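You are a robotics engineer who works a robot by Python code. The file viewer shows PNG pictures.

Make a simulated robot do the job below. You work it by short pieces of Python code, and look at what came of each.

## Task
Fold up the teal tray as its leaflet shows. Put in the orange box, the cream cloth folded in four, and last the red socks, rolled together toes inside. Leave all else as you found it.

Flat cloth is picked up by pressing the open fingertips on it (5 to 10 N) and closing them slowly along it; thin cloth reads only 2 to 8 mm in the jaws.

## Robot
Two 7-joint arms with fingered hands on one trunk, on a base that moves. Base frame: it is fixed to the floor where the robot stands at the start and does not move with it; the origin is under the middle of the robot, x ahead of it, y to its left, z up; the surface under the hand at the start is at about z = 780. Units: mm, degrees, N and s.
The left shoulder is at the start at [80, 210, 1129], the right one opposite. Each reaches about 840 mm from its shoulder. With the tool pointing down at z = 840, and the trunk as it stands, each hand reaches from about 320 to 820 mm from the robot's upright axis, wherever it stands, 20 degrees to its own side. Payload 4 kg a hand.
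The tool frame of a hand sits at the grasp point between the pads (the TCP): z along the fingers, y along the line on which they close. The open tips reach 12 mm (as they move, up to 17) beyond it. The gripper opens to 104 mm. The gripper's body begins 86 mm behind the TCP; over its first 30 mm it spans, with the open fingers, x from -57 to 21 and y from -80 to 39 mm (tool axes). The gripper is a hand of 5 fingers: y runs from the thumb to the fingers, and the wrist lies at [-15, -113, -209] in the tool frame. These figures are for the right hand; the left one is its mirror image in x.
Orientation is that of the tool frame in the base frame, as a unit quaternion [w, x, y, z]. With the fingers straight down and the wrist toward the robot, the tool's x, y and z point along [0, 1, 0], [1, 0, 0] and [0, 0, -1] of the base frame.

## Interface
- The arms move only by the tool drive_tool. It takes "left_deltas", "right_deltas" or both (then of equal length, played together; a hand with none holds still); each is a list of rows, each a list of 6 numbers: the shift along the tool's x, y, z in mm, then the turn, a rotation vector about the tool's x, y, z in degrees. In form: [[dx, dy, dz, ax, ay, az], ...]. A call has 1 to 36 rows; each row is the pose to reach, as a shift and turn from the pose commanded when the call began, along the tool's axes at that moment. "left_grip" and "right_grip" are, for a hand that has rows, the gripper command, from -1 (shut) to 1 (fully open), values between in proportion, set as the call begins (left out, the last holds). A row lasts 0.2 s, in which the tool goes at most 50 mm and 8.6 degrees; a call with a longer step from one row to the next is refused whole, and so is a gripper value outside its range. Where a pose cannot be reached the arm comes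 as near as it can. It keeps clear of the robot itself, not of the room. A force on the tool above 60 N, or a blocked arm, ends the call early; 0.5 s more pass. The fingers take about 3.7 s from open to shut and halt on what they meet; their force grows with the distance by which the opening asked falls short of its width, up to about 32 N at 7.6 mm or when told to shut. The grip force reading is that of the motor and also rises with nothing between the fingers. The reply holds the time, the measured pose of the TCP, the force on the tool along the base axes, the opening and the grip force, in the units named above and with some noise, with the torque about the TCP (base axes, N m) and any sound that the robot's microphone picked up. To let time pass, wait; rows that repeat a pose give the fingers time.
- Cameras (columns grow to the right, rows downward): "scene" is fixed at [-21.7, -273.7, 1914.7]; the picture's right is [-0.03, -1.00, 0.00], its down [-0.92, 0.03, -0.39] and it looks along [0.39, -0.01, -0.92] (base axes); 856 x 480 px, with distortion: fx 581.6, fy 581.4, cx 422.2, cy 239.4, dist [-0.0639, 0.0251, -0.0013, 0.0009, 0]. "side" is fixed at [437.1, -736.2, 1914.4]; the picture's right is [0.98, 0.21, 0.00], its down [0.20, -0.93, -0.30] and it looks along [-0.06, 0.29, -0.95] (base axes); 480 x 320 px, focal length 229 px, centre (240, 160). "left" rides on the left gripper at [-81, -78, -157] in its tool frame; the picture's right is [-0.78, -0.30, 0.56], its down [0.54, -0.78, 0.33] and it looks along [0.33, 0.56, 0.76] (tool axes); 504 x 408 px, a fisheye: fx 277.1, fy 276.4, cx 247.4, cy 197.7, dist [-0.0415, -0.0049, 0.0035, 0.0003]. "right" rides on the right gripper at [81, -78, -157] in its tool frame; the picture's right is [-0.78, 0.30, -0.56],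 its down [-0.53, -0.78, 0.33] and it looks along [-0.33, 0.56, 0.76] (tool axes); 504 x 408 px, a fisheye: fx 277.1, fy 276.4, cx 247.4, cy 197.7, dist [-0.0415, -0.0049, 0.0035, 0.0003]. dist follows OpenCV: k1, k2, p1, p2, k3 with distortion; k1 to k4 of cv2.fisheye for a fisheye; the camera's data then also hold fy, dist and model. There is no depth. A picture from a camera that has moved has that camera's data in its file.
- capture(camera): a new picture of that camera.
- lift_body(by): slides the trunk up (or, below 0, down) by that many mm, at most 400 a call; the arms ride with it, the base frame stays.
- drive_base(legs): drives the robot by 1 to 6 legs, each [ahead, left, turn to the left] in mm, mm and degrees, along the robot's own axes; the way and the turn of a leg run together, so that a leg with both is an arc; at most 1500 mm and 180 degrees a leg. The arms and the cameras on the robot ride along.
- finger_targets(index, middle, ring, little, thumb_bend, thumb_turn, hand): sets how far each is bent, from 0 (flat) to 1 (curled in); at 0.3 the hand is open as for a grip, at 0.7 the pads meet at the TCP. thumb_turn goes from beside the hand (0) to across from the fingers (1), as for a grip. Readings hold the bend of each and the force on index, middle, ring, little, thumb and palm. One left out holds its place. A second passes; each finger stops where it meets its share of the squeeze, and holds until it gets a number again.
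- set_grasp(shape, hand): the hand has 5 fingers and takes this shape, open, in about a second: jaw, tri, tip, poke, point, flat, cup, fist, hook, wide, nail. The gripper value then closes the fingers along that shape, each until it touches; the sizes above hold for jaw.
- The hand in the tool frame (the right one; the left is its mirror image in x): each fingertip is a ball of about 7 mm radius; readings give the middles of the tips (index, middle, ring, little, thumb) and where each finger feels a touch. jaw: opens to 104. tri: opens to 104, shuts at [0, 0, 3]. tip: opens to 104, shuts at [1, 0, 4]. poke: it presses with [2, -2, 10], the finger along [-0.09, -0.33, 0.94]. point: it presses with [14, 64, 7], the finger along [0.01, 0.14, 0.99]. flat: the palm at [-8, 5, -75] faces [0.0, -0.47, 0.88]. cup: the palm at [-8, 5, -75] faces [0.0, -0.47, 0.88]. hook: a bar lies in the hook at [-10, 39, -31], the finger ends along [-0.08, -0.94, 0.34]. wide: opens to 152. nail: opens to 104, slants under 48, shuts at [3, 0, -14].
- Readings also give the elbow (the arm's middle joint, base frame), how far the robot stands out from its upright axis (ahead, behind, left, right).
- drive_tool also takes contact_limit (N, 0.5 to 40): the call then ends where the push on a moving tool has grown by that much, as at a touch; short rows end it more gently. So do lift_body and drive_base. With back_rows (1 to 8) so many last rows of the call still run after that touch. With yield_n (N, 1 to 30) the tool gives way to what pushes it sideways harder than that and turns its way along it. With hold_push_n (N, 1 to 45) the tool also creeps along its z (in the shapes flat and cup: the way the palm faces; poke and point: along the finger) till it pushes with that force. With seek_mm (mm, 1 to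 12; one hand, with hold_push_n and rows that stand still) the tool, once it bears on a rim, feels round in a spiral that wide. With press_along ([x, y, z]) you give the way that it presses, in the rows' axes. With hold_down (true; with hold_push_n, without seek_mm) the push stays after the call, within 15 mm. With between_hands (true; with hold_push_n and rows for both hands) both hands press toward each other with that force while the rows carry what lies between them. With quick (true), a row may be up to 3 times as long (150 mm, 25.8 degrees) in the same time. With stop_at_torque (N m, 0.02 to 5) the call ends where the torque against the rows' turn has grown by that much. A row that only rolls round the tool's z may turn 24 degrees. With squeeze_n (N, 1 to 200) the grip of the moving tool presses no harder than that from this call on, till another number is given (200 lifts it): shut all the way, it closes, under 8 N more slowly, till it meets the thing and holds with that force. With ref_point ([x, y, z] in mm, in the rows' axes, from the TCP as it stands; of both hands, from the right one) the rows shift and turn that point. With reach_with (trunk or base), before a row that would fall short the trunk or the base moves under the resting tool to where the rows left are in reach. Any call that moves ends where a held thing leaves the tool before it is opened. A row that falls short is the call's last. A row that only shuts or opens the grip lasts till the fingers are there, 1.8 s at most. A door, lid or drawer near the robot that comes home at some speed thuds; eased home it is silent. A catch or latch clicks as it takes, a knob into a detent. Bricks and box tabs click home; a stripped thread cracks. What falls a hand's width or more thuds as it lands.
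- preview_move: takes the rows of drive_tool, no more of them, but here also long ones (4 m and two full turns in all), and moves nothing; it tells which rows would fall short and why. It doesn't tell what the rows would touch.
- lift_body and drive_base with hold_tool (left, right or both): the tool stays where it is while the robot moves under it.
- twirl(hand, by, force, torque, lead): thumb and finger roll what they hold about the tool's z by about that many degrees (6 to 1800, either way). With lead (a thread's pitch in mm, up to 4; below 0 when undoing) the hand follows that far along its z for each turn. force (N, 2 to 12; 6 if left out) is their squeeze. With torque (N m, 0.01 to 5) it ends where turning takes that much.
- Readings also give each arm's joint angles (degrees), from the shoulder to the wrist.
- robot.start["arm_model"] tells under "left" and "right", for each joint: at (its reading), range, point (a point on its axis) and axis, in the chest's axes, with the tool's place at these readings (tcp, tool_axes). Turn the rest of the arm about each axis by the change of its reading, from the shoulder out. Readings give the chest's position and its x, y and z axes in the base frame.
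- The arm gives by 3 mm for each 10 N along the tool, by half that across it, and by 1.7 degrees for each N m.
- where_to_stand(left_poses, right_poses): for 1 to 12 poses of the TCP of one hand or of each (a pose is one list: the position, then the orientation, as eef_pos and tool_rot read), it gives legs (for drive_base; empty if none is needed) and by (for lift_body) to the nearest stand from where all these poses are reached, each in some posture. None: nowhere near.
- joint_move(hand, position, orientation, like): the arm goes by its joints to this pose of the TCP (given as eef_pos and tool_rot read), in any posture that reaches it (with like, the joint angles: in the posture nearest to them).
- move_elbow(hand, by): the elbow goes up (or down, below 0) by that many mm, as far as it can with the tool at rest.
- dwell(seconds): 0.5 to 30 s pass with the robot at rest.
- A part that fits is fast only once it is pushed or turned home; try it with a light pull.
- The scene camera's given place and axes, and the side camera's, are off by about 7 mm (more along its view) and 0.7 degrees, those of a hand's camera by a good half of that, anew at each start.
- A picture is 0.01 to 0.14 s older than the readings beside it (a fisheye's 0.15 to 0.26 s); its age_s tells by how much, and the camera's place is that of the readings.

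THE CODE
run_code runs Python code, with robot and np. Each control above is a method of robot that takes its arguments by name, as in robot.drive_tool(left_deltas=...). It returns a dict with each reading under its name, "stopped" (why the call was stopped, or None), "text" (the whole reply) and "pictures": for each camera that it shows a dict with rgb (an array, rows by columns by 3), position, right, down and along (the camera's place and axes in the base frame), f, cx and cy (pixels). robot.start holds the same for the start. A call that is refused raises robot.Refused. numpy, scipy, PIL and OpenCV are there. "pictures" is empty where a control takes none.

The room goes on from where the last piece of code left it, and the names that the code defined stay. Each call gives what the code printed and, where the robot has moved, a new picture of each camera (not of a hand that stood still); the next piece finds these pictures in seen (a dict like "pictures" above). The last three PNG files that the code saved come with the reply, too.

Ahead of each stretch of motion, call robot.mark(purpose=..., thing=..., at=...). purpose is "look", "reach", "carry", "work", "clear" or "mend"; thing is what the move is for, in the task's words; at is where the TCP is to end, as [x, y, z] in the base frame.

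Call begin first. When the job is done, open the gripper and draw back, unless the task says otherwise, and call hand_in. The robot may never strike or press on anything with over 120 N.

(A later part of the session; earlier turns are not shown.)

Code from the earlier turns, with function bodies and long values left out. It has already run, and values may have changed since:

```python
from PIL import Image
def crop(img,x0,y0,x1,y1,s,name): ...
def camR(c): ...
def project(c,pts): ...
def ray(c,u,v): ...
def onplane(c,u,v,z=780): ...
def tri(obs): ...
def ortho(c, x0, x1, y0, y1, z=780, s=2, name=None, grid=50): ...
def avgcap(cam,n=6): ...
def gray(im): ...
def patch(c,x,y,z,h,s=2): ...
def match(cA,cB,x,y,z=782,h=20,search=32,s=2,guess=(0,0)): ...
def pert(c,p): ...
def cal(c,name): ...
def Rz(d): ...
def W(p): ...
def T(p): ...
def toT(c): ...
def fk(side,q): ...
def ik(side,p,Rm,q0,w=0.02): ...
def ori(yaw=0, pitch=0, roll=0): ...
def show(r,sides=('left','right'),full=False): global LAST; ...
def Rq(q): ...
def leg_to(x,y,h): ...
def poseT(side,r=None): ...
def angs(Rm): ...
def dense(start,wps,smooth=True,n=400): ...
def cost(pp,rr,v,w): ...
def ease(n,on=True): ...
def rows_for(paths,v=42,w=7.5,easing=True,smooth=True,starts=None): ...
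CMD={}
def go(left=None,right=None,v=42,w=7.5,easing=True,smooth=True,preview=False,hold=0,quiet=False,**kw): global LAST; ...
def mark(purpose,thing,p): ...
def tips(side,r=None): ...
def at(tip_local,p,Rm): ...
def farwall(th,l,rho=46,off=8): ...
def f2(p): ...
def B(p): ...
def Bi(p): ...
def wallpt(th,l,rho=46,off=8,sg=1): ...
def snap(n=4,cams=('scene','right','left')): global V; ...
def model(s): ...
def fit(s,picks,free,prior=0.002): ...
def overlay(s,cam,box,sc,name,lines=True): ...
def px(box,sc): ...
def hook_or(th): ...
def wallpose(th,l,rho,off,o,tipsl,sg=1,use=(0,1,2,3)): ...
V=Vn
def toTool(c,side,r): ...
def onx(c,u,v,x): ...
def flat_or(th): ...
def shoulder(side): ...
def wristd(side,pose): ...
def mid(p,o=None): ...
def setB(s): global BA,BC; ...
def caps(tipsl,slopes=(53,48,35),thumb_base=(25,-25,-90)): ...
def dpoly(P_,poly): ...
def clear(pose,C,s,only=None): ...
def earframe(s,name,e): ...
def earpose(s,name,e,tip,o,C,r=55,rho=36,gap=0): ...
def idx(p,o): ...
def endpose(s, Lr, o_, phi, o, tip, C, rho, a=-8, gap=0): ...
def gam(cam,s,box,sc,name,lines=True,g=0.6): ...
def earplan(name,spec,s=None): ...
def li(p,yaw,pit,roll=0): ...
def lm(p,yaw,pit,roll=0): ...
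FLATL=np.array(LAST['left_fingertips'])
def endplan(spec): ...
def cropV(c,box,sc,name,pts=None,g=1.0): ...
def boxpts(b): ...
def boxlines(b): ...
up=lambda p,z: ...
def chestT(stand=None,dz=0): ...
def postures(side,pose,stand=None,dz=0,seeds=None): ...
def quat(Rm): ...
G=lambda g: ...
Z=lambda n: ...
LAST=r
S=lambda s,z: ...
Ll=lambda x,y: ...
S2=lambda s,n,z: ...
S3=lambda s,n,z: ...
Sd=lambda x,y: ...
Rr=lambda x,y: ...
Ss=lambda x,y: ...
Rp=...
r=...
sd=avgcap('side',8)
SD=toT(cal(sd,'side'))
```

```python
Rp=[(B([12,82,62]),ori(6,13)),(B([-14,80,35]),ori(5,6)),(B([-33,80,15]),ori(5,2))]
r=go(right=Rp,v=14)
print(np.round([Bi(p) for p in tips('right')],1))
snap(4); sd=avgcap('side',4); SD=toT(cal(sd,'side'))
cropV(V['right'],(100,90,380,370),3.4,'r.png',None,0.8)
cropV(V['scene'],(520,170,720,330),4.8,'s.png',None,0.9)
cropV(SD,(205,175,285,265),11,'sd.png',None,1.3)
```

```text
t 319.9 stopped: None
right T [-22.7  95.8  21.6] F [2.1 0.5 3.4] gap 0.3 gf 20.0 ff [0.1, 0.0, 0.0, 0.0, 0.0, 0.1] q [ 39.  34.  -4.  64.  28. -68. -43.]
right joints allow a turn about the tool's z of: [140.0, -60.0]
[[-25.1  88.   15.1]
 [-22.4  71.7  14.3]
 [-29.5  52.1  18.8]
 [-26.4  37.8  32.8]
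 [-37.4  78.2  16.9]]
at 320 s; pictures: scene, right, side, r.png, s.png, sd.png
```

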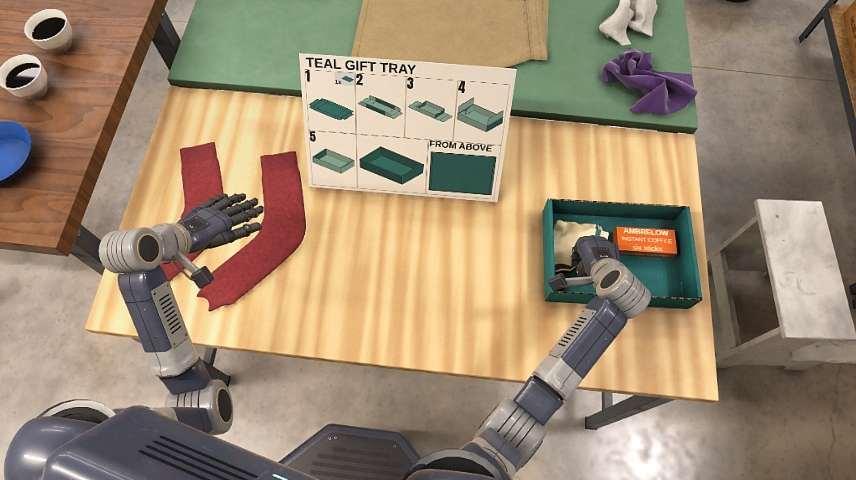

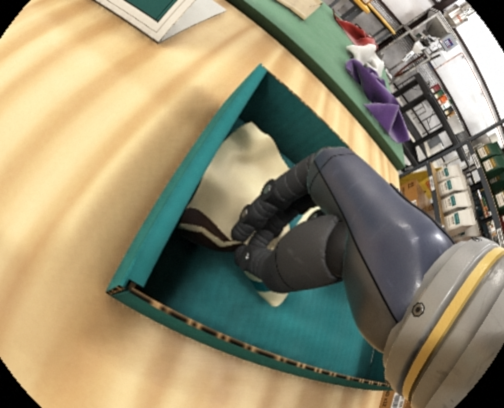

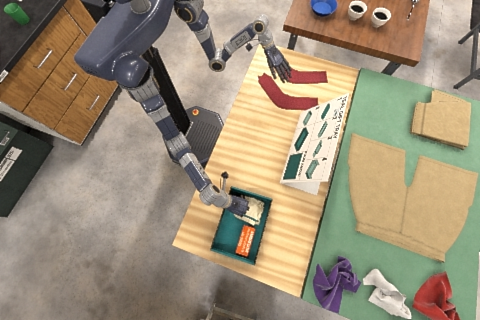

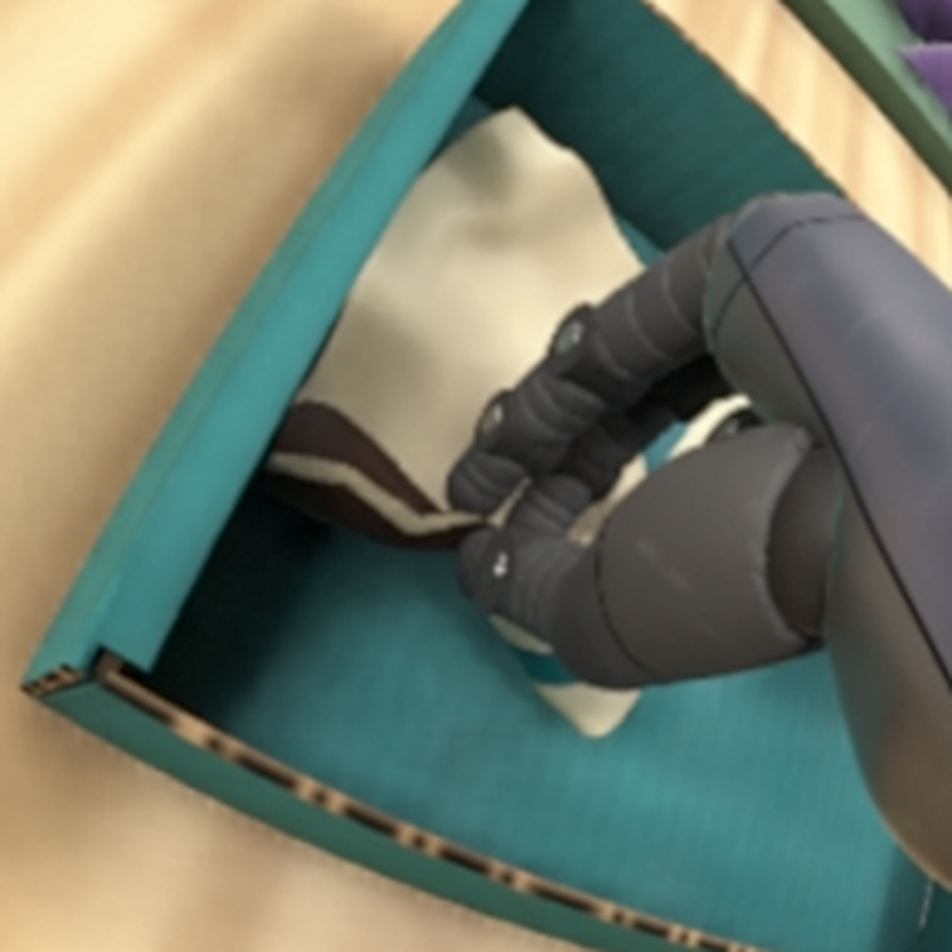

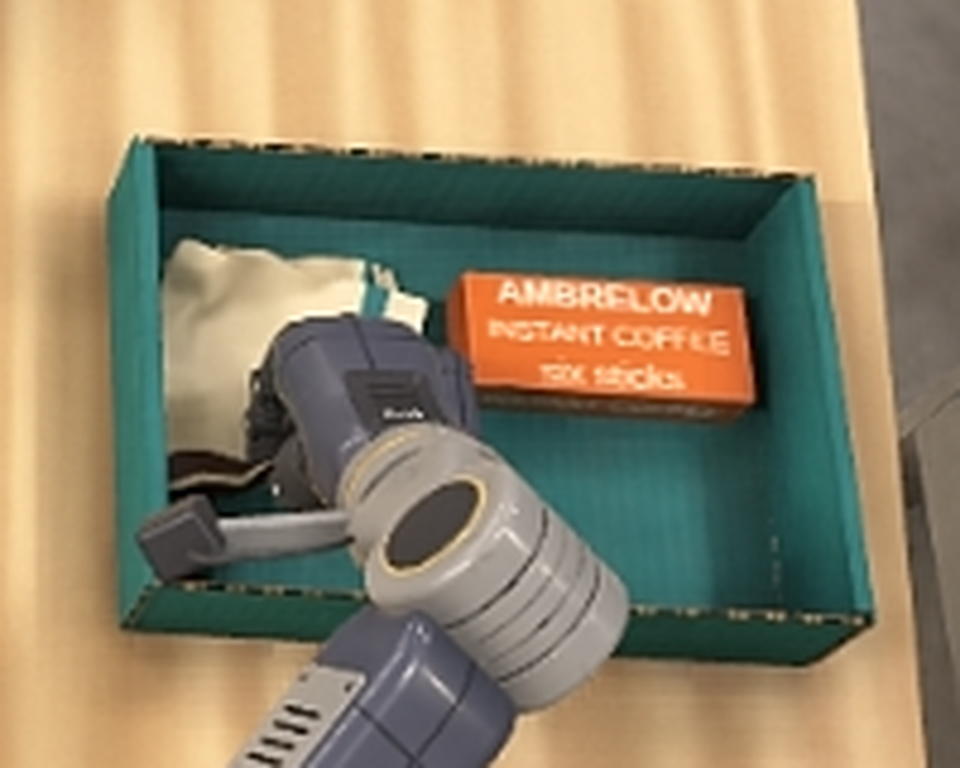

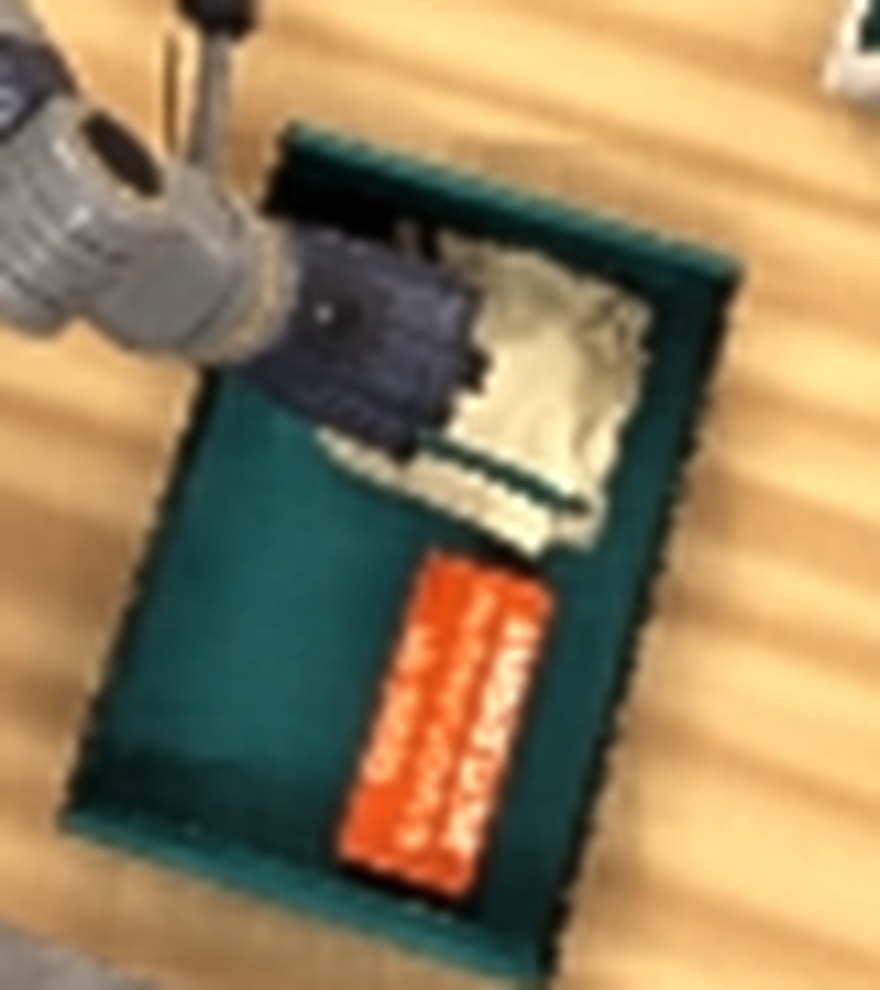

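```python
mark('clear','cream cloth',B([-60,110,150]))
r=go(right=[(B([-33,80,16]),ori(5,2)),(B([-32,80,18]),ori(5,2))],v=1.2,right_grip=G(30),hold=1,quiet=True)
r=go(right=[(B([-32,80,50]),ori(5,2)),(B([-40,85,115]),ori(5,2)),([-90,200,170],ori(8,0))],v=35)
snap(5); sd=avgcap('side',6); SD=toT(cal(sd,'side'))
cropV(V['right'],(230,170,504,400),3.4,'r.png',None,0.8)
cropV(V['scene'],(530,185,710,320),5.4,'s.png',None,0.9)
cropV(SD,(205,175,285,265),11,'sd.png',None,1.3)
```

```text
t 323.9 stopped: None
right T [-90.7 200.3 170.6] F [ 0.3 -1.4  0.9] gap 30.4 gf 0.0 ff [0.0, 0.0, 0.0, 0.0, 0.0, 0.0] q [  34.   33.   -7.  102.   25. -101.  -23.]
right joints allow a turn about the tool's z of: [220.0, -170.0]
at 324 s; pictures: scene, right, side, r.png, s.png, sd.png
```

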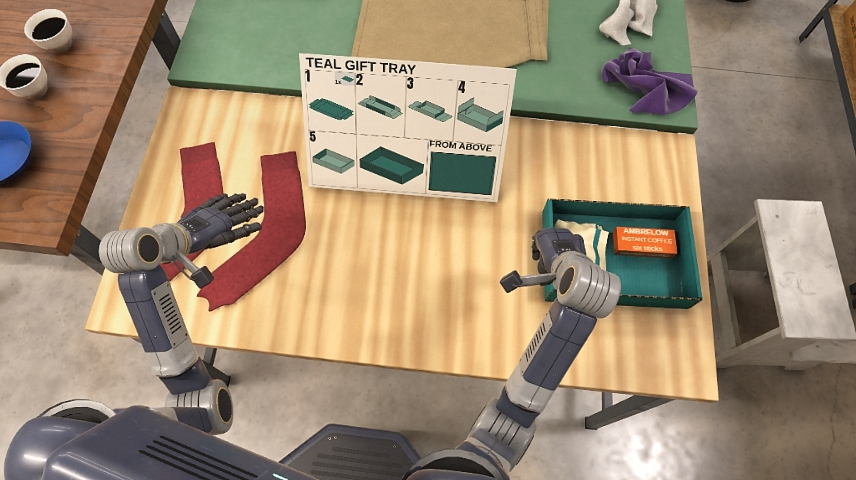

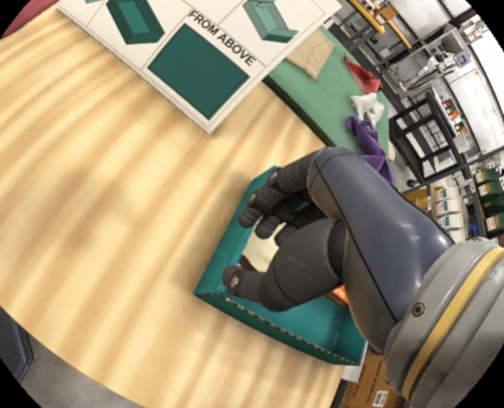

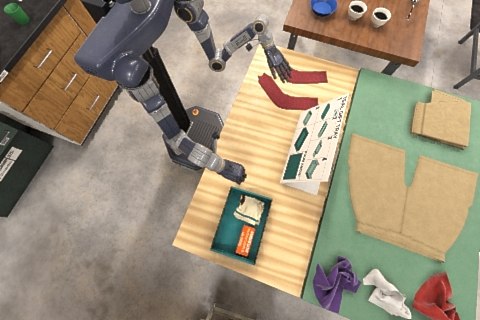

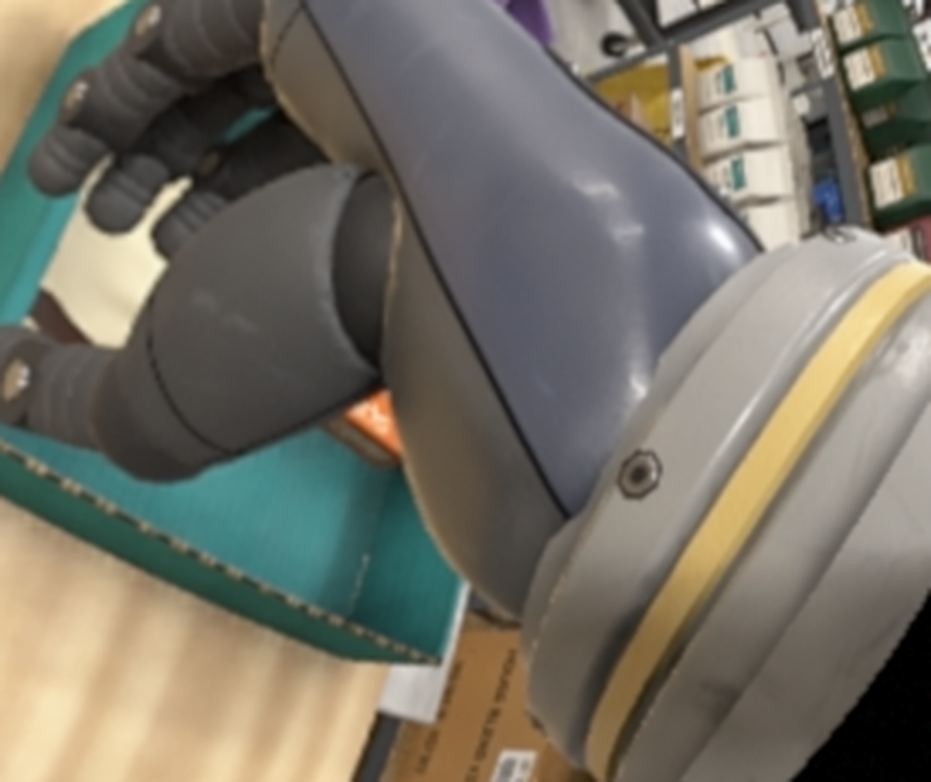

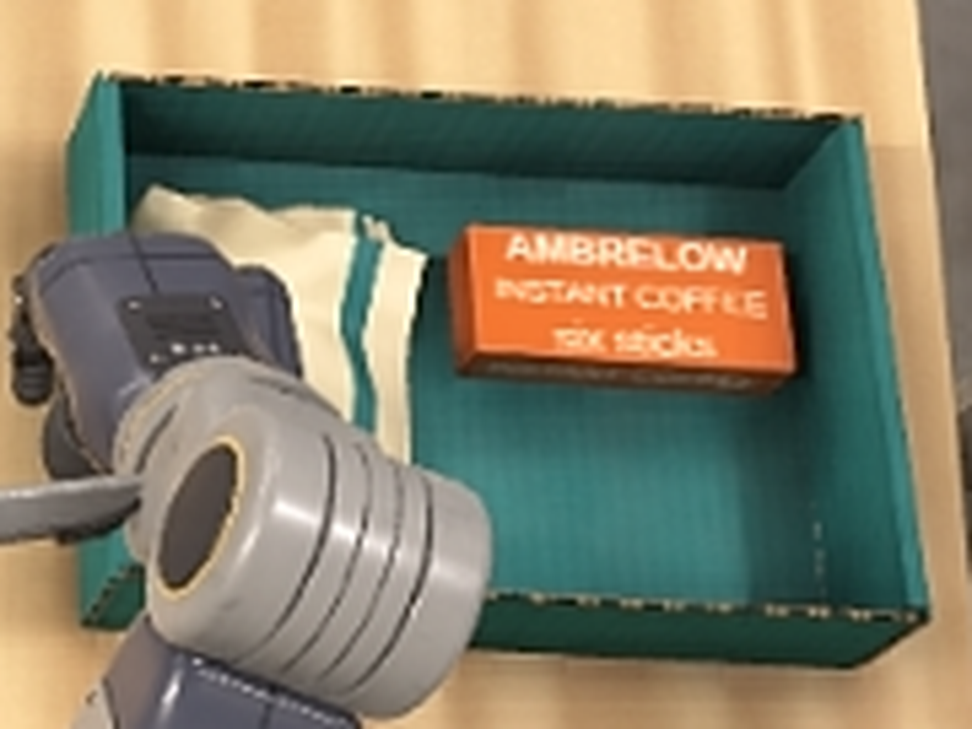

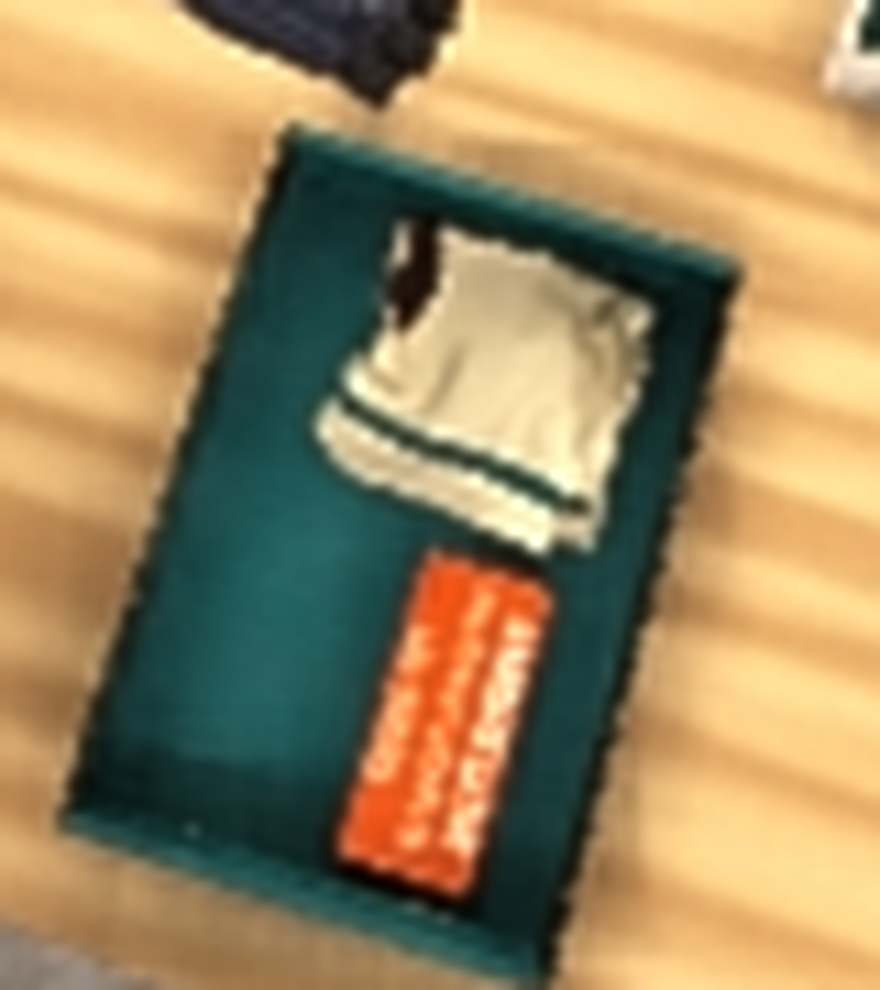

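```python
print({k:v for k,v in LAST.items() if 'trunk' in k or 'stands' in k or 'robot' in k})
print([j['range'] for j in robot.start['arm_model']['left']['joints']] if 'joints' in robot.start['arm_model']['left'] else robot.start['arm_model']['left'])
snap(8)
cropV(V['left'],(150,130,380,408),3.6,'l.png',None,0.7)
ortho(V['scene'],-290,260,620,1150,3,1.8,'o1.png',50)
sd=avgcap('side',6); Image.fromarray(sd['rgb'][0:200,60:400].astype(np.uint8)).resize((1020,600),Image.LANCZOS).save('sd.png')
```

```text
{'trunk travel left (down, up)': [-575.0, 265.0], 'robot x, y, heading': [-95.5, -89.9, -8.2], 'stands out': [590.0, 270.0, 350.0, 420.0]}
{'at': [-58.51, 66.28, 40.99, 91.88, -52.26, -98.11, -6.19], 'range': [[-107.0, 107.0], [-66.0, 124.0], [-147.0, 147.0], [2.0, 147.0], [-164.0, 164.0], [-115.0, 115.0], [-172.0, 172.0]], 'point': [[77.8, 212.6, 69.8], [77.9, 212.4, -0.2], [121.0, 142.1, -36.2], [207.3, -23.8, -134.0], [264.5, 2.5, -58.8], [407.4, 25.1, 85.1], [449.6, 24.8, 29.2]], 'axis': [[-0.0019, 0.0021, 1.0], [-0.8527, -0.5224, -0.0005], [-0.479, 0.7815, 0.3997], [-0.5069, -0.618, 0.6009], [-0.7005, -0.1108, -0.705], [0.0869, -0.9938, 0.0699], [-0.6024, 0.0034, 0.7982]], 'slides': [False, False, False, False, False, False, False], 'tcp': [521.0, 9.1, -124.0], 'tool_axes': [[-0.0009, 1.0, -0.005], [1.0, 0.0009, 0.0008], [0.0008, -0.005, -1.0]]}
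at 324 s; pictures: l.png, o1.png, sd.png
```

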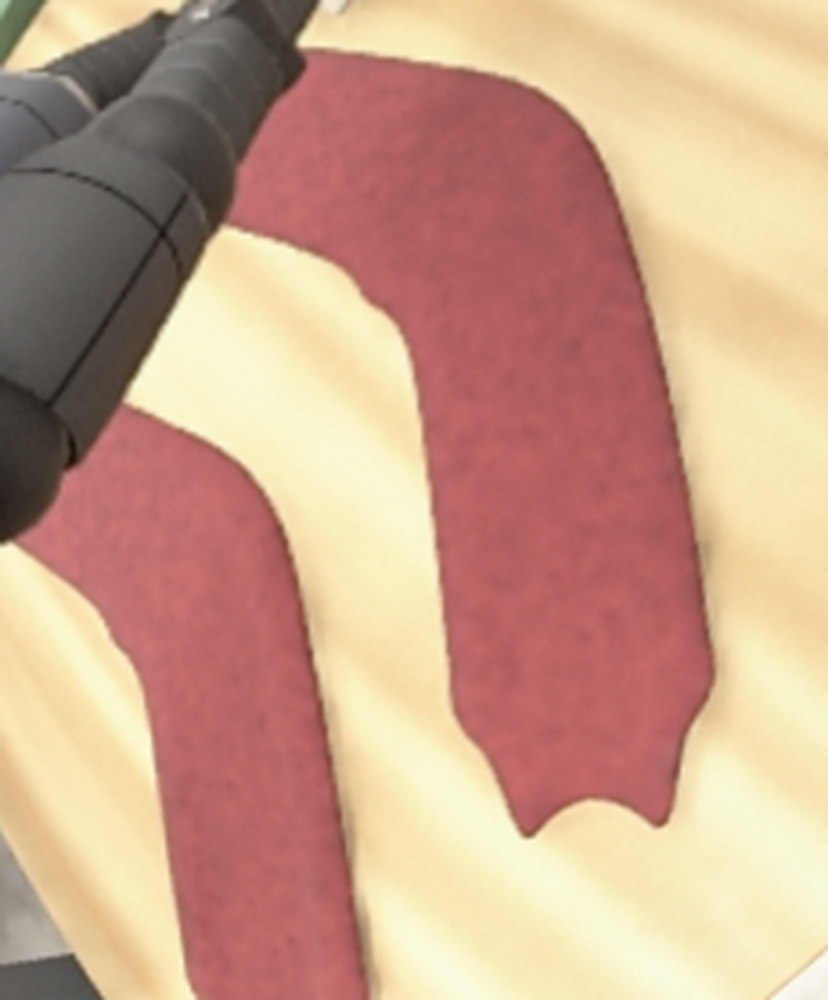

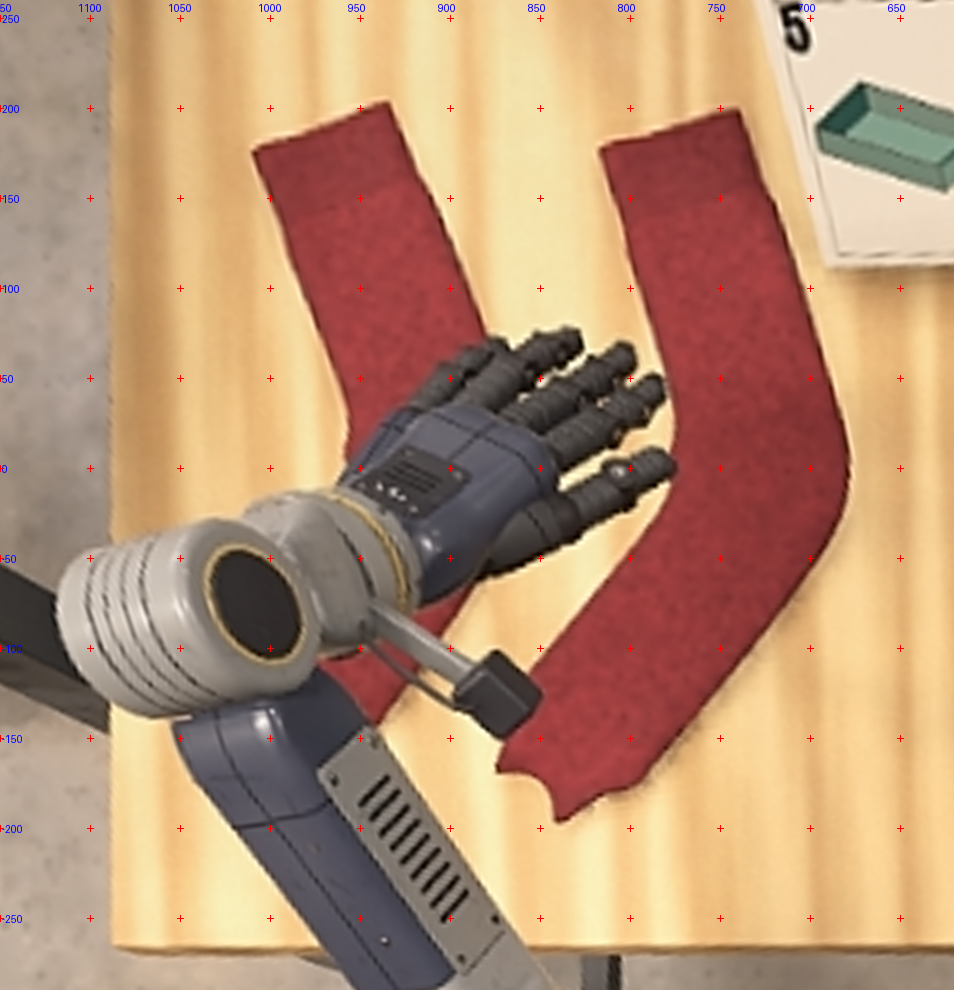

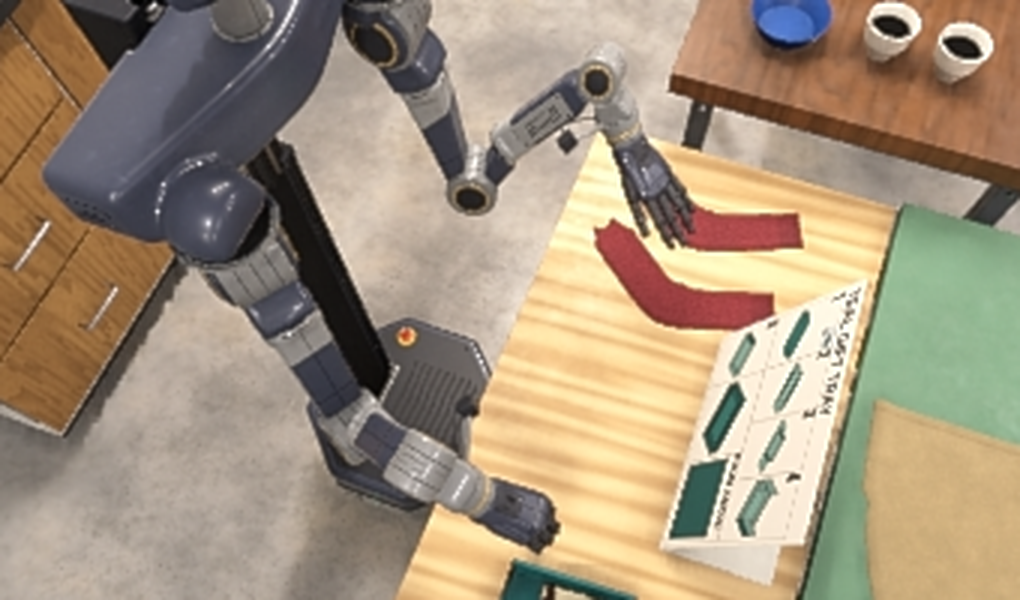

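```python
SD=toT(cal(sd,'side'))
print('brown corner',tri([(V['scene'],62,250),(SD,60+672/3,76/3)]))
print('cup',tri([(V['scene'],23,72),(SD,60+893/3,22/3)]), tri([(V['scene'],48,27),(SD,60+963/3,44/3)]))
FLAT=FLATL*[-1,1,1]
KP=[('right','cuffA',(np.array([160,770,13.]),ori(15,0))),('right','cuffAup',(np.array([150,900,110.]),ori(17,0))),('right','cuffB',(np.array([160,962,16.]),ori(19,0))),
('left','toeA',(np.array([-150,835,13.]),ori(-38,0))),('left','toeup',(np.array([-145,950,110.]),ori(-35,0))),('left','toeB',(np.array([-150,1003,16.]),ori(-33,0))),
('left','flip+15',(np.array([-175,1018,14.]),ori(-33,15))),('left','flip-30',(np.array([-130,990,25.]),ori(-33,-30))),('left','flip-45',(np.array([-130,990,25.]),ori(-33,-45))),
('left','roll0',at(FLATL[1],[-130,990,30],ori(-33,22))),('left','roll1',at(FLATL[1],[60,870,55],ori(-33,25))),('left','roll2',at(FLATL[1],[170,960,65],ori(15,25))),('left','roll3',at(FLATL[1],[290,1005,70],ori(19,25))),
('right','roll2',at(FLAT[1],[20,910,55],ori(5,25))),('right','roll3',at(FLAT[1],[290,1005,70],ori(19,25)))]
for st,dz in[((-520,860,20),0),((-500,860,10),100),((-480,860,0),100),((-500,860,20),150)]:
    print('STAND',st,dz)
    for s,n,P in KP:
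        sg=1 if s=='right' else -1
        o=postures(s,P,st,dz,seeds=[[sg*10,30,-sg*15,85,sg*-20*-1 if s=='right' else 20,-85,-30]])[0]
        print('  ',s[0],n,o[0],o[1],o[2],o[3])
```

```text
brown corner (array([-140.93640981, 1113.12722637,  125.09004769]), [4.288127951509489, 4.288127951509744])
cup (array([ 209.94575889, 1288.10689664,  200.58720213]), [1.2315483985619637, 1.2315483985619953]) (array([ 339.35196803, 1287.75845818,  194.35863825]), [0.9252794668199943, 0.9252794668202291])
STAND (-520, 860, 20) 0
   r cuffA [ 18.  31.  -5.  68.   9. -63. -10.] 0.0 52 [-237.  693.  153.]
   r cuffAup [  5.  42. -10.  72.   2. -76.   8.] 0.0 39 [-196.  736.  183.]
   r cuffB [ -1.  43. -12.  51.  -0. -57.  14.] 0.0 49 [-197.  756.  187.]
   l toeA [-43.  14.  -9.  92.   6. -69.  -6.] 0.0 46 [-470. 1069.  123.]
   l toeup [-30.  16.  -1. 110.  14. -91. -19.] 0.0 24 [-455. 1075.  126.]
   l toeB [-24.   4.   2. 103.  19. -75. -31.] 0.0 40 [-518. 1085.  118.]
   l flip+15 [-17. -11.   5. 108.  38. -59. -49.] 0.0 39 [-596. 1080.  128.]
   l flip-30 [ -30.   30.   -3.   78.    4. -102.  -19.] 0.0 13 [-388. 1063.  150.]
   l flip-45 [ -11.   48.  -49.   60.   34. -103.   -1.] 0.0 12 [-310. 1134.  208.]
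   l roll0 [ -9. -22.   6. 103.  59. -51. -75.] 0.0 44 [-645. 1059.  147.]
   l roll1 [-31.  14.   1.  74.  38. -35. -45.] 0.0 72 [-468. 1076.  123.]
   l roll2 [-39.  37. -14.  46. -50. -46.  73.] 0.0 44 [-363. 1038.  167.]
   l roll3 [-35.  63. -39.   2. -41. -28.  96.] 26.1 0 [-264. 1031.  270.]
   r roll2 [ -5. -13. -26.  98. -61. -50.  69.] 0.0 49 [-447.  648.  131.]
   r roll3 [-10.  35.   3.  48. -22. -23.  22.] 0.0 46 [-239.  771.  164.]
STAND (-500, 860, 10) 100
   r cuffA [  7.  33.  -9.  46.  10. -43.  -7.] 0.0 44 [-240.  673.  258.]
   r cuffAup [ -6.  39. -14.  56.   1. -58.  12.] 0.0 54 [-217.  713.  276.]
   r cuffB [-15.  51. -17.  19.   1. -33.  21.] 0.0 17 [-185.  758.  316.]
   l toeA [-36.   0. -10.  86.   2. -50.  -3.] 0.0 61 [-474. 1093.  219.]
   l toeup [-23.  -5.  -0. 110.  14. -71. -22.] 0.0 37 [-506. 1093.  222.]
   l toeB [-17. -11.   5.  97.  23. -55. -38.] 0.0 50 [-537. 1090.  229.]
   l flip+15 [ -9. -23.   7.  97.  53. -42. -70.] 0.0 43 [-595. 1078.  250.]
   l flip-30 [-25.  14.   1.  79.   2. -87. -20.] 0.0 28 [-407. 1068.  224.]
   l flip-45 [-26.  25.  -1.  63.  -2. -96. -16.] 0.0 19 [-353. 1053.  240.]
   l roll0 [  12.  -26.    4.   86.   75.  -50. -106.] 0.0 40 [-599. 1025.  259.]
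   l roll1 [-25.   5.   4.  65.  64. -22. -74.] 0.0 63 [-455. 1080.  218.]
   l roll2 [-27.  29. -24.  39. -62. -43.  96.] 0.0 37 [-334. 1051.  248.]
   l roll3 [-26.  53. -47.   2. -49. -28. 115.] 28.0 0 [-233. 1033.  328.]
   r roll2 [-14.  -4. -31.  73. -73. -47.  93.] 0.0 62 [-419.  643.  222.]
   r roll3 [-19.  52. -78.   2. -53. -14. 136.] 6.9 0 [-172.  764.  333.]
STAND (-480, 860, 0) 100
   r cuffA [ -4.  37. -12.  40.  10. -40.  -4.] 0.0 38 [-235.  660.  270.]
   r cuffAup [-17.  44. -16.  49.   3. -56.  15.] 0.0 47 [-214.  703.  291.]
   r cuffB [-29.  60. -24.   2.   8. -25.  23.] 3.9 0 [-179.  766.  353.]
   l toeA [-27. -10. -12.  95.  -3. -48.   2.] 0.0 52 [-462. 1108.  227.]
   l toeup [-16. -18.   1. 119.  13. -67. -21.] 0.0 28 [-509. 1103.  240.]
   l toeB [-10. -23.   8. 104.  26. -51. -40.] 0.0 43 [-536. 1094.  251.]
   l flip+15 [  2. -34.   9. 101.  62. -42. -81.] 0.0 32 [-584. 1061.  280.]
   l flip-30 [-20.   3.   6.  91.   2. -88. -19.] 0.0 27 [-405. 1071.  218.]
   l flip-45 [ -20.   14.    4.   78.   -3. -100.  -16.] 0.0 15 [-352. 1052.  223.]
   l roll0 [  27.  -33.    9.   88.   78.  -58. -115.] 0.0 33 [-562.  988.  279.]
   l roll1 [-17.  -6.   5.  75.  66. -20. -75.] 0.0 60 [-453. 1085.  223.]
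   l roll2 [-23.  16. -12.  55. -66. -45.  90.] 0.0 53 [-343. 1052.  225.]
   l roll3 [-13.  42. -33.  19. -58. -38. 105.] 0.0 17 [-214. 1039.  287.]
   r roll2 [-16.   1. -42.  69. -70. -49.  93.] 0.0 66 [-409.  636.  220.]
   r roll3 [-29.  53. -77.   2. -51. -13. 133.] 23.8 0 [-185.  752.  337.]
STAND (-500, 860, 20) 150
   r cuffA [ 18.  27.  -5.  45.  12. -36. -15.] 0.0 43 [-236.  694.  294.]
   r cuffAup [  4.  30. -10.  60.  -1. -53.  10.] 0.0 58 [-226.  725.  301.]
   r cuffB [ -5.  43. -14.  22.  -4. -29.  22.] 0.0 20 [-181.  766.  337.]
   l toeA [-44.   8. -10.  69.   6. -40.  -7.] 0.0 63 [-478. 1080.  269.]
   l toeup [-29.  -0.  -4.  96.  15. -62. -26.] 0.0 51 [-519. 1090.  269.]
   l toeB [-23.  -3.   1.  80.  25. -47. -43.] 0.0 63 [-534. 1087.  270.]
   l flip+15 [-14. -13.   3.  81.  57. -39. -78.] 0.0 53 [-586. 1076.  281.]
   l flip-30 [-31.  22.  -2.  61.   3. -76. -20.] 0.0 39 [-408. 1068.  283.]
   l flip-45 [-34.  35.  -4.  40.   0. -83. -16.] 0.0 32 [-348. 1050.  312.]
   l roll0 [   5.  -16.   -1.   69.   79.  -46. -113.] 0.0 50 [-590. 1044.  286.]
   l roll1 [ -47.   18.   31.   41.   82.  -25. -108.] 0.0 39 [-434. 1041.  279.]
   l roll2 [-44.  45. -52.   2. -51. -34. 126.] 12.5 0 [-305. 1018.  350.]
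   l roll3 [-35.  51.  38.   2.  39.  20. -57.] 84.6 0 [-285. 1017.  370.]
   r roll2 [-17.  -7. -21.  65. -82. -47. 108.] 0.0 59 [-394.  653.  274.]
   r roll3 [-10.  45.   1.   2.  33.  16. -27.] 10.3 0 [-182.  790.  346.]
at 324 s; pictures: none, as the robot has not moved
```

```python
print('leaflet TL',tri([(V['scene'],298,53),(SD,60+865/3,280/3)]),'TR',tri([(V['scene'],517,69),(SD,60+803/3,545/3)]))
for uv in[(62,250),(105,120),(148,2),(0,245)]: print(uv,np.round(onplane(V['scene'],*uv,125)))
toeA=np.array([-182,857,0.]); dA=np.array([np.cos(np.radians(-38)),np.sin(np.radians(-38)),0])
pA=toeA+dA*42; print(pA)
mark('reach','red socks',up(pA,14))
r=robot.set_grasp(shape='jaw',hand='left'); CMD.pop('left',None)
r=go(left=[(up(pA,75),ori(-38,0))],left_grip=G(36),v=25)
tgt=W([-520,860,0]); leg=leg_to(tgt[0],tgt[1],-8.1+20); print(leg)
```

```text
leaflet TL (array([266.62312739, 697.40130159, 257.44651953]), [1.3920250478225897, 1.392025047822679]) TR (array([275.89462067, 272.88457433, 260.175802  ]), [1.0299626252220604, 1.0299626252217433])
(62, 250) [-144. 1109.  125.]
(105, 120) [ 158. 1125.  125.]
(148, 2) [ 498. 1138.  125.]
(0, 245) [-148. 1237.  125.]
[-148.90354835  831.14221804    0.        ]
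t 326.4 stopped: None
left T [-149.   831.3   75. ] F [ 0.3 -1.2  3.3] gap 36.1 gf 0.2 ff [0.1, 0.0, 0.0, 0.1, 0.0, 0.0] q [  14.   16.   19.  103.   30. -103.  -60.]
left joints allow a turn about the tool's z of: [170.0, -260.0]
[119.9624501538823, 299.6255175697331, 20.1]
at 326 s; pictures: scene, left, side
```

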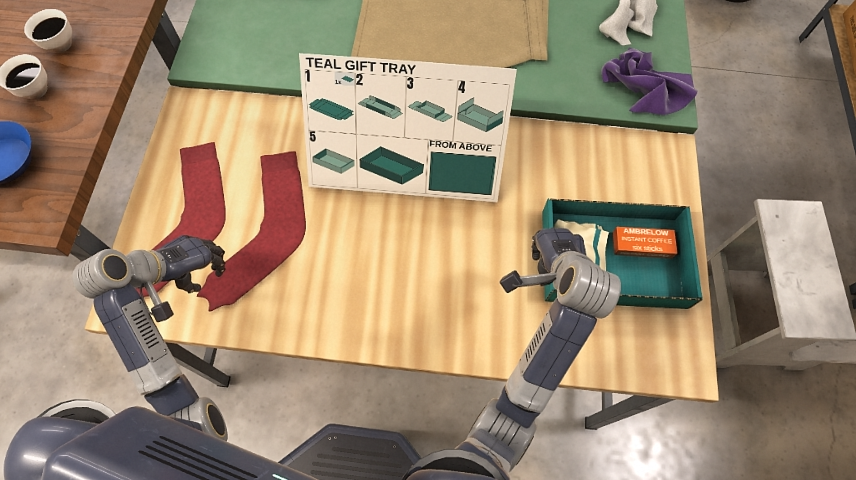

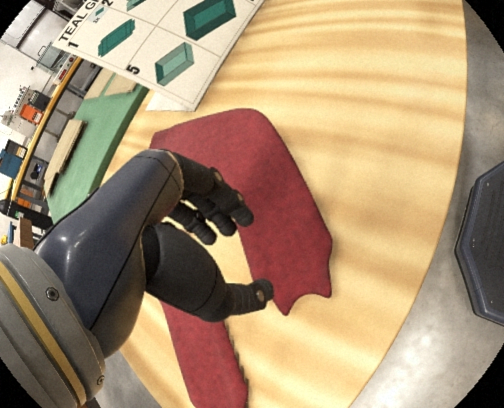

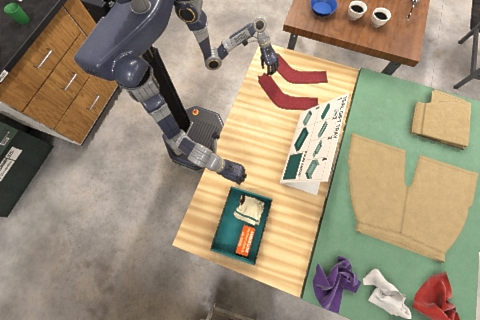

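```python
mark('reach','red socks',[160,770,60])
r=robot.drive_base(legs=[leg],hold_tool='left'); CMD.clear(); show(r)
print(r['robot x, y, heading'], chestT()[0], angs(poseT('right')[1]), angs(poseT('left')[1]), T(r['right_elbow']),T(r['left_elbow']))
```

```text
t 333.3 stopped: None
left T [-148.6  833.1   74.6] F [-0.1  2.4  1.2] gap 36.8 gf 0.0 ff [0.0, 0.0, 0.0, 0.0, 0.1, 0.1] q [-36.  19. -19.  99.   7. -80.  -1.]
right T [ 66.2 707.2 169.6] F [0.4 0.9 0.8] gap 30.4 gf 0.0 ff [0.1, 0.1, 0.0, 0.0, 0.1, 0.0] q [  34.   33.   -7.  102.   24. -101.  -23.]
[14.3, 213.8, 12.1] [-514.8017247   862.06404881  419.3       ] [28.30396805  0.13114689 -0.18800845] [-37.85014878  -0.21246216   0.0859479 ] [-230.37077142  654.87371888  156.        ] [-435.21252265 1072.17439819  130.        ]
at 333 s; pictures: scene, right, side
```

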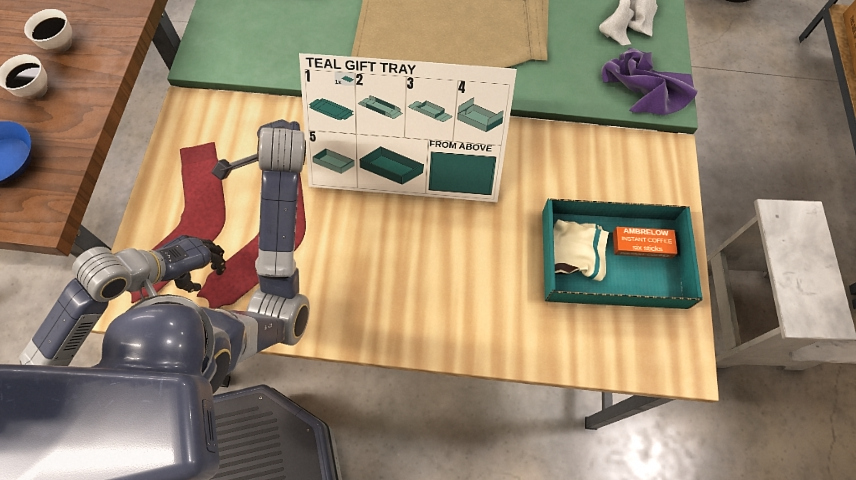

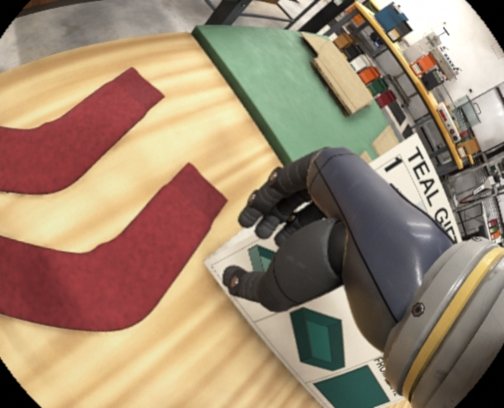

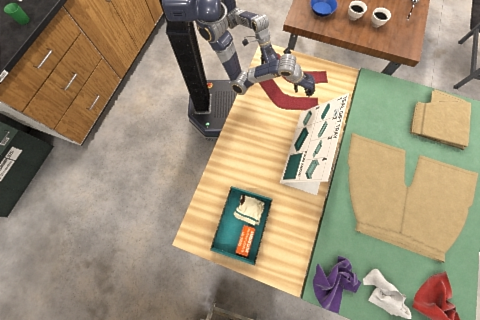

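```python
snap(5)
ortho(V['right'],-100,260,650,1080,4,2.2,'o1.png',50)
ortho(V['left'],-260,60,650,1080,4,2.2,'o2.png',50)
cropV(V['scene'],(535,190,715,320),5.4,'s.png',None,0.9)
```

```text
at 333 s; pictures: o1.png, o2.png, s.png
```

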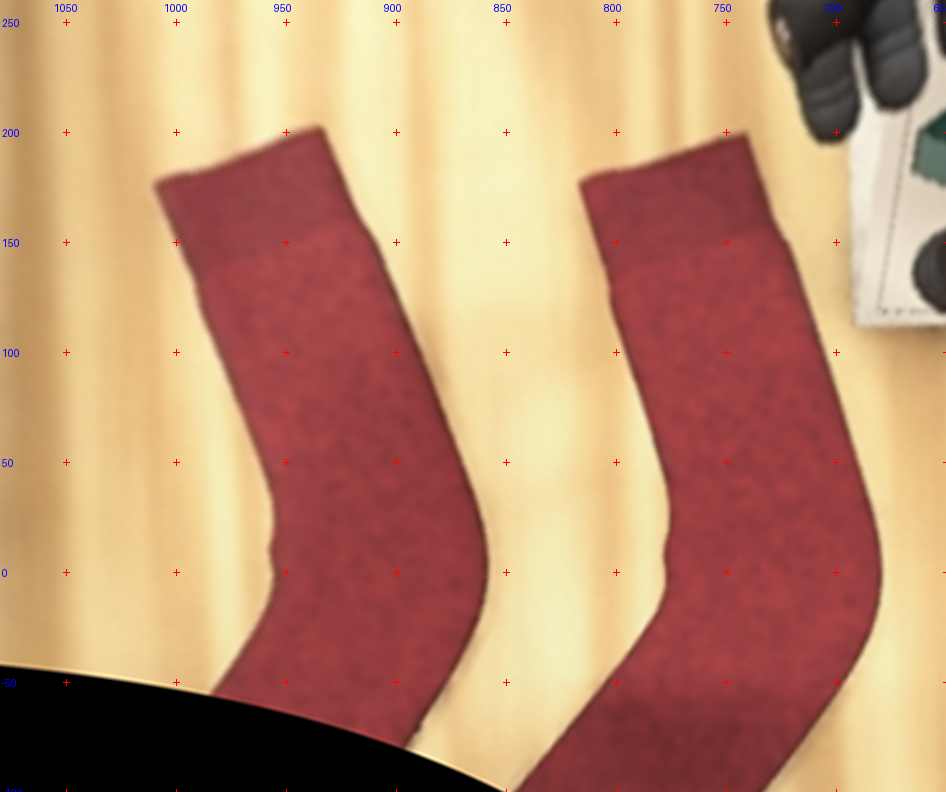

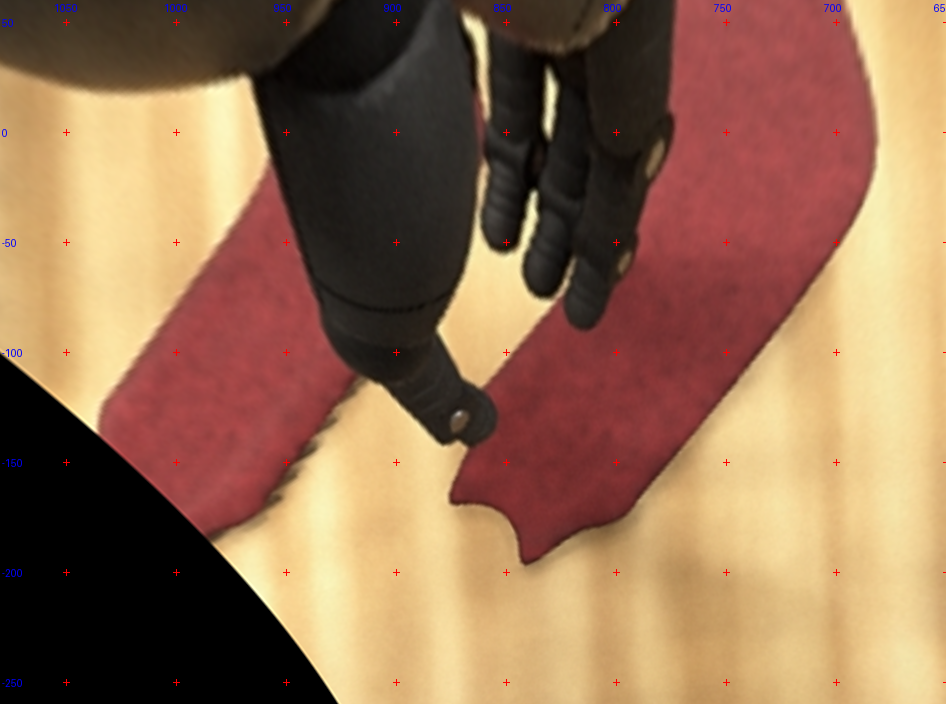

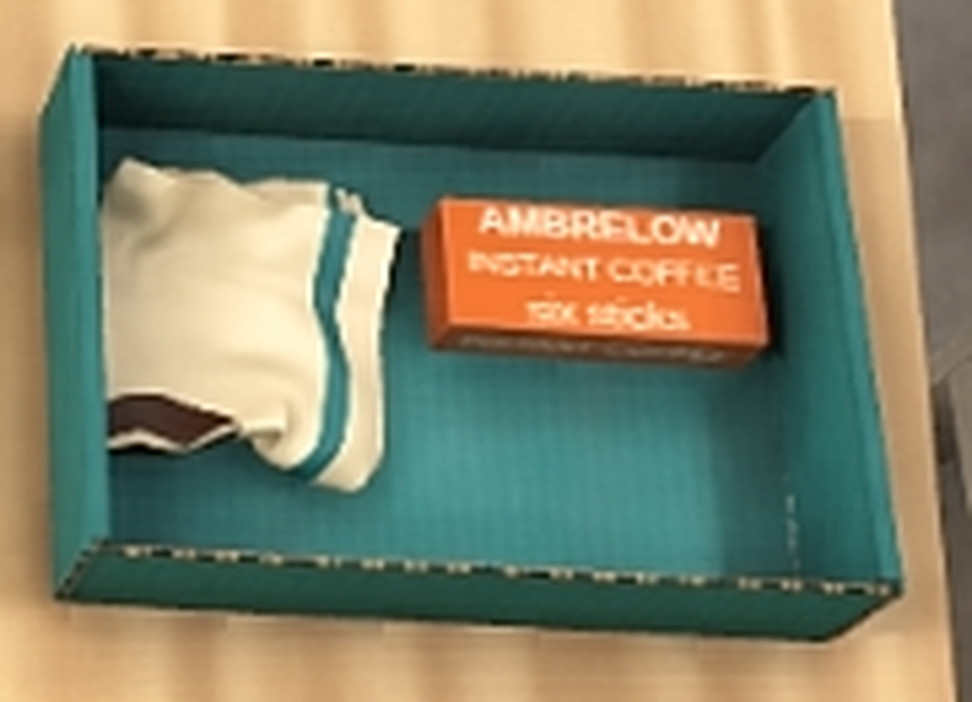

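```python
cA=np.array([151.7,770,0.]); oC=ori(16.5,0); oT=ori(-38,0)
pA=toeA+dA*44+np.array([-0.616,-0.788,0])*3; print(pA)
mark('reach','red socks',up(cA,15))
r=go(right=[([115,755,110],ori(21,0)),(up(cA,50),oC),(up(cA,22),oC)],left=[(up(pA,60),oT),(up(pA,40),oT),(up(pA,20),oT)],v=28,right_grip=G(36))
r=robot.drive_tool(left_deltas=Z(5),right_deltas=Z(5),hold_push_n=10); CMD.clear(); show(r)
print(np.round(tips('right'),1));print(np.round(tips('left'),1))
snap(3)
cropV(V['right'],(130,130,350,350),4.2,'r.png',None,0.7)
cropV(V['left'],(160,130,380,350),4.2,'l.png',None,0.7)
```

```text
[-149.17552684  827.54689509    0.        ]
t 336.2 stopped: None
left T [-149.6  827.6   20.4] F [-0.4  0.5  3.6] gap 36.8 gf 0.1 ff [0.0, 0.0, 0.0, 0.0, 0.0, 0.0] q [-36.  15. -20.  93.   6. -70.  -1.]
right T [151.2 770.8  23. ] F [-2.   1.1  1.8] gap 35.5 gf 0.1 ff [0.1, 0.0, 0.1, 0.0, 0.1, 0.1] q [ 23.  29. -11.  74.  11. -66. -10.]
left joints allow a turn about the tool's z of: [150.0, -80.0]
right joints allow a turn about the tool's z of: [120.0, -90.0]
t 337.7 stopped: None
left T [-149.6  827.8   12.8] F [-1.6 -0.3  5.5] gap 36.8 gf 0.0 ff [0.1, 0.0, 0.1, 0.0, 0.1, 0.1] q [-36.  14. -20.  92.   6. -68.  -2.]
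right T [152.4 771.   13.3] F [-1.8 -0.6  9.5] gap 34.6 gf 0.1 ff [0.0, 0.0, 0.0, 0.1, 0.0, 0.0] q [ 23.  29. -11.  72.  12. -64. -10.]
left joints allow a turn about the tool's z of: [150.0, -80.0]
right joints allow a turn about the tool's z of: [110.0, -80.0]
[[174.5 783.5  10. ]
 [178.5 768.3   8.8]
 [185.1 751.5  13.1]
 [191.2 738.8  25.7]
 [127.7 763.9  10.3]]
[[-133.9  807.9    8.9]
 [-123.2  820.4   10.4]
 [-112.1  834.7   12.7]
 [-101.2  843.7   24.4]
 [-170.3  844.1   10.1]]
at 338 s; pictures: scene, right, left, side, r.png, l.png
```

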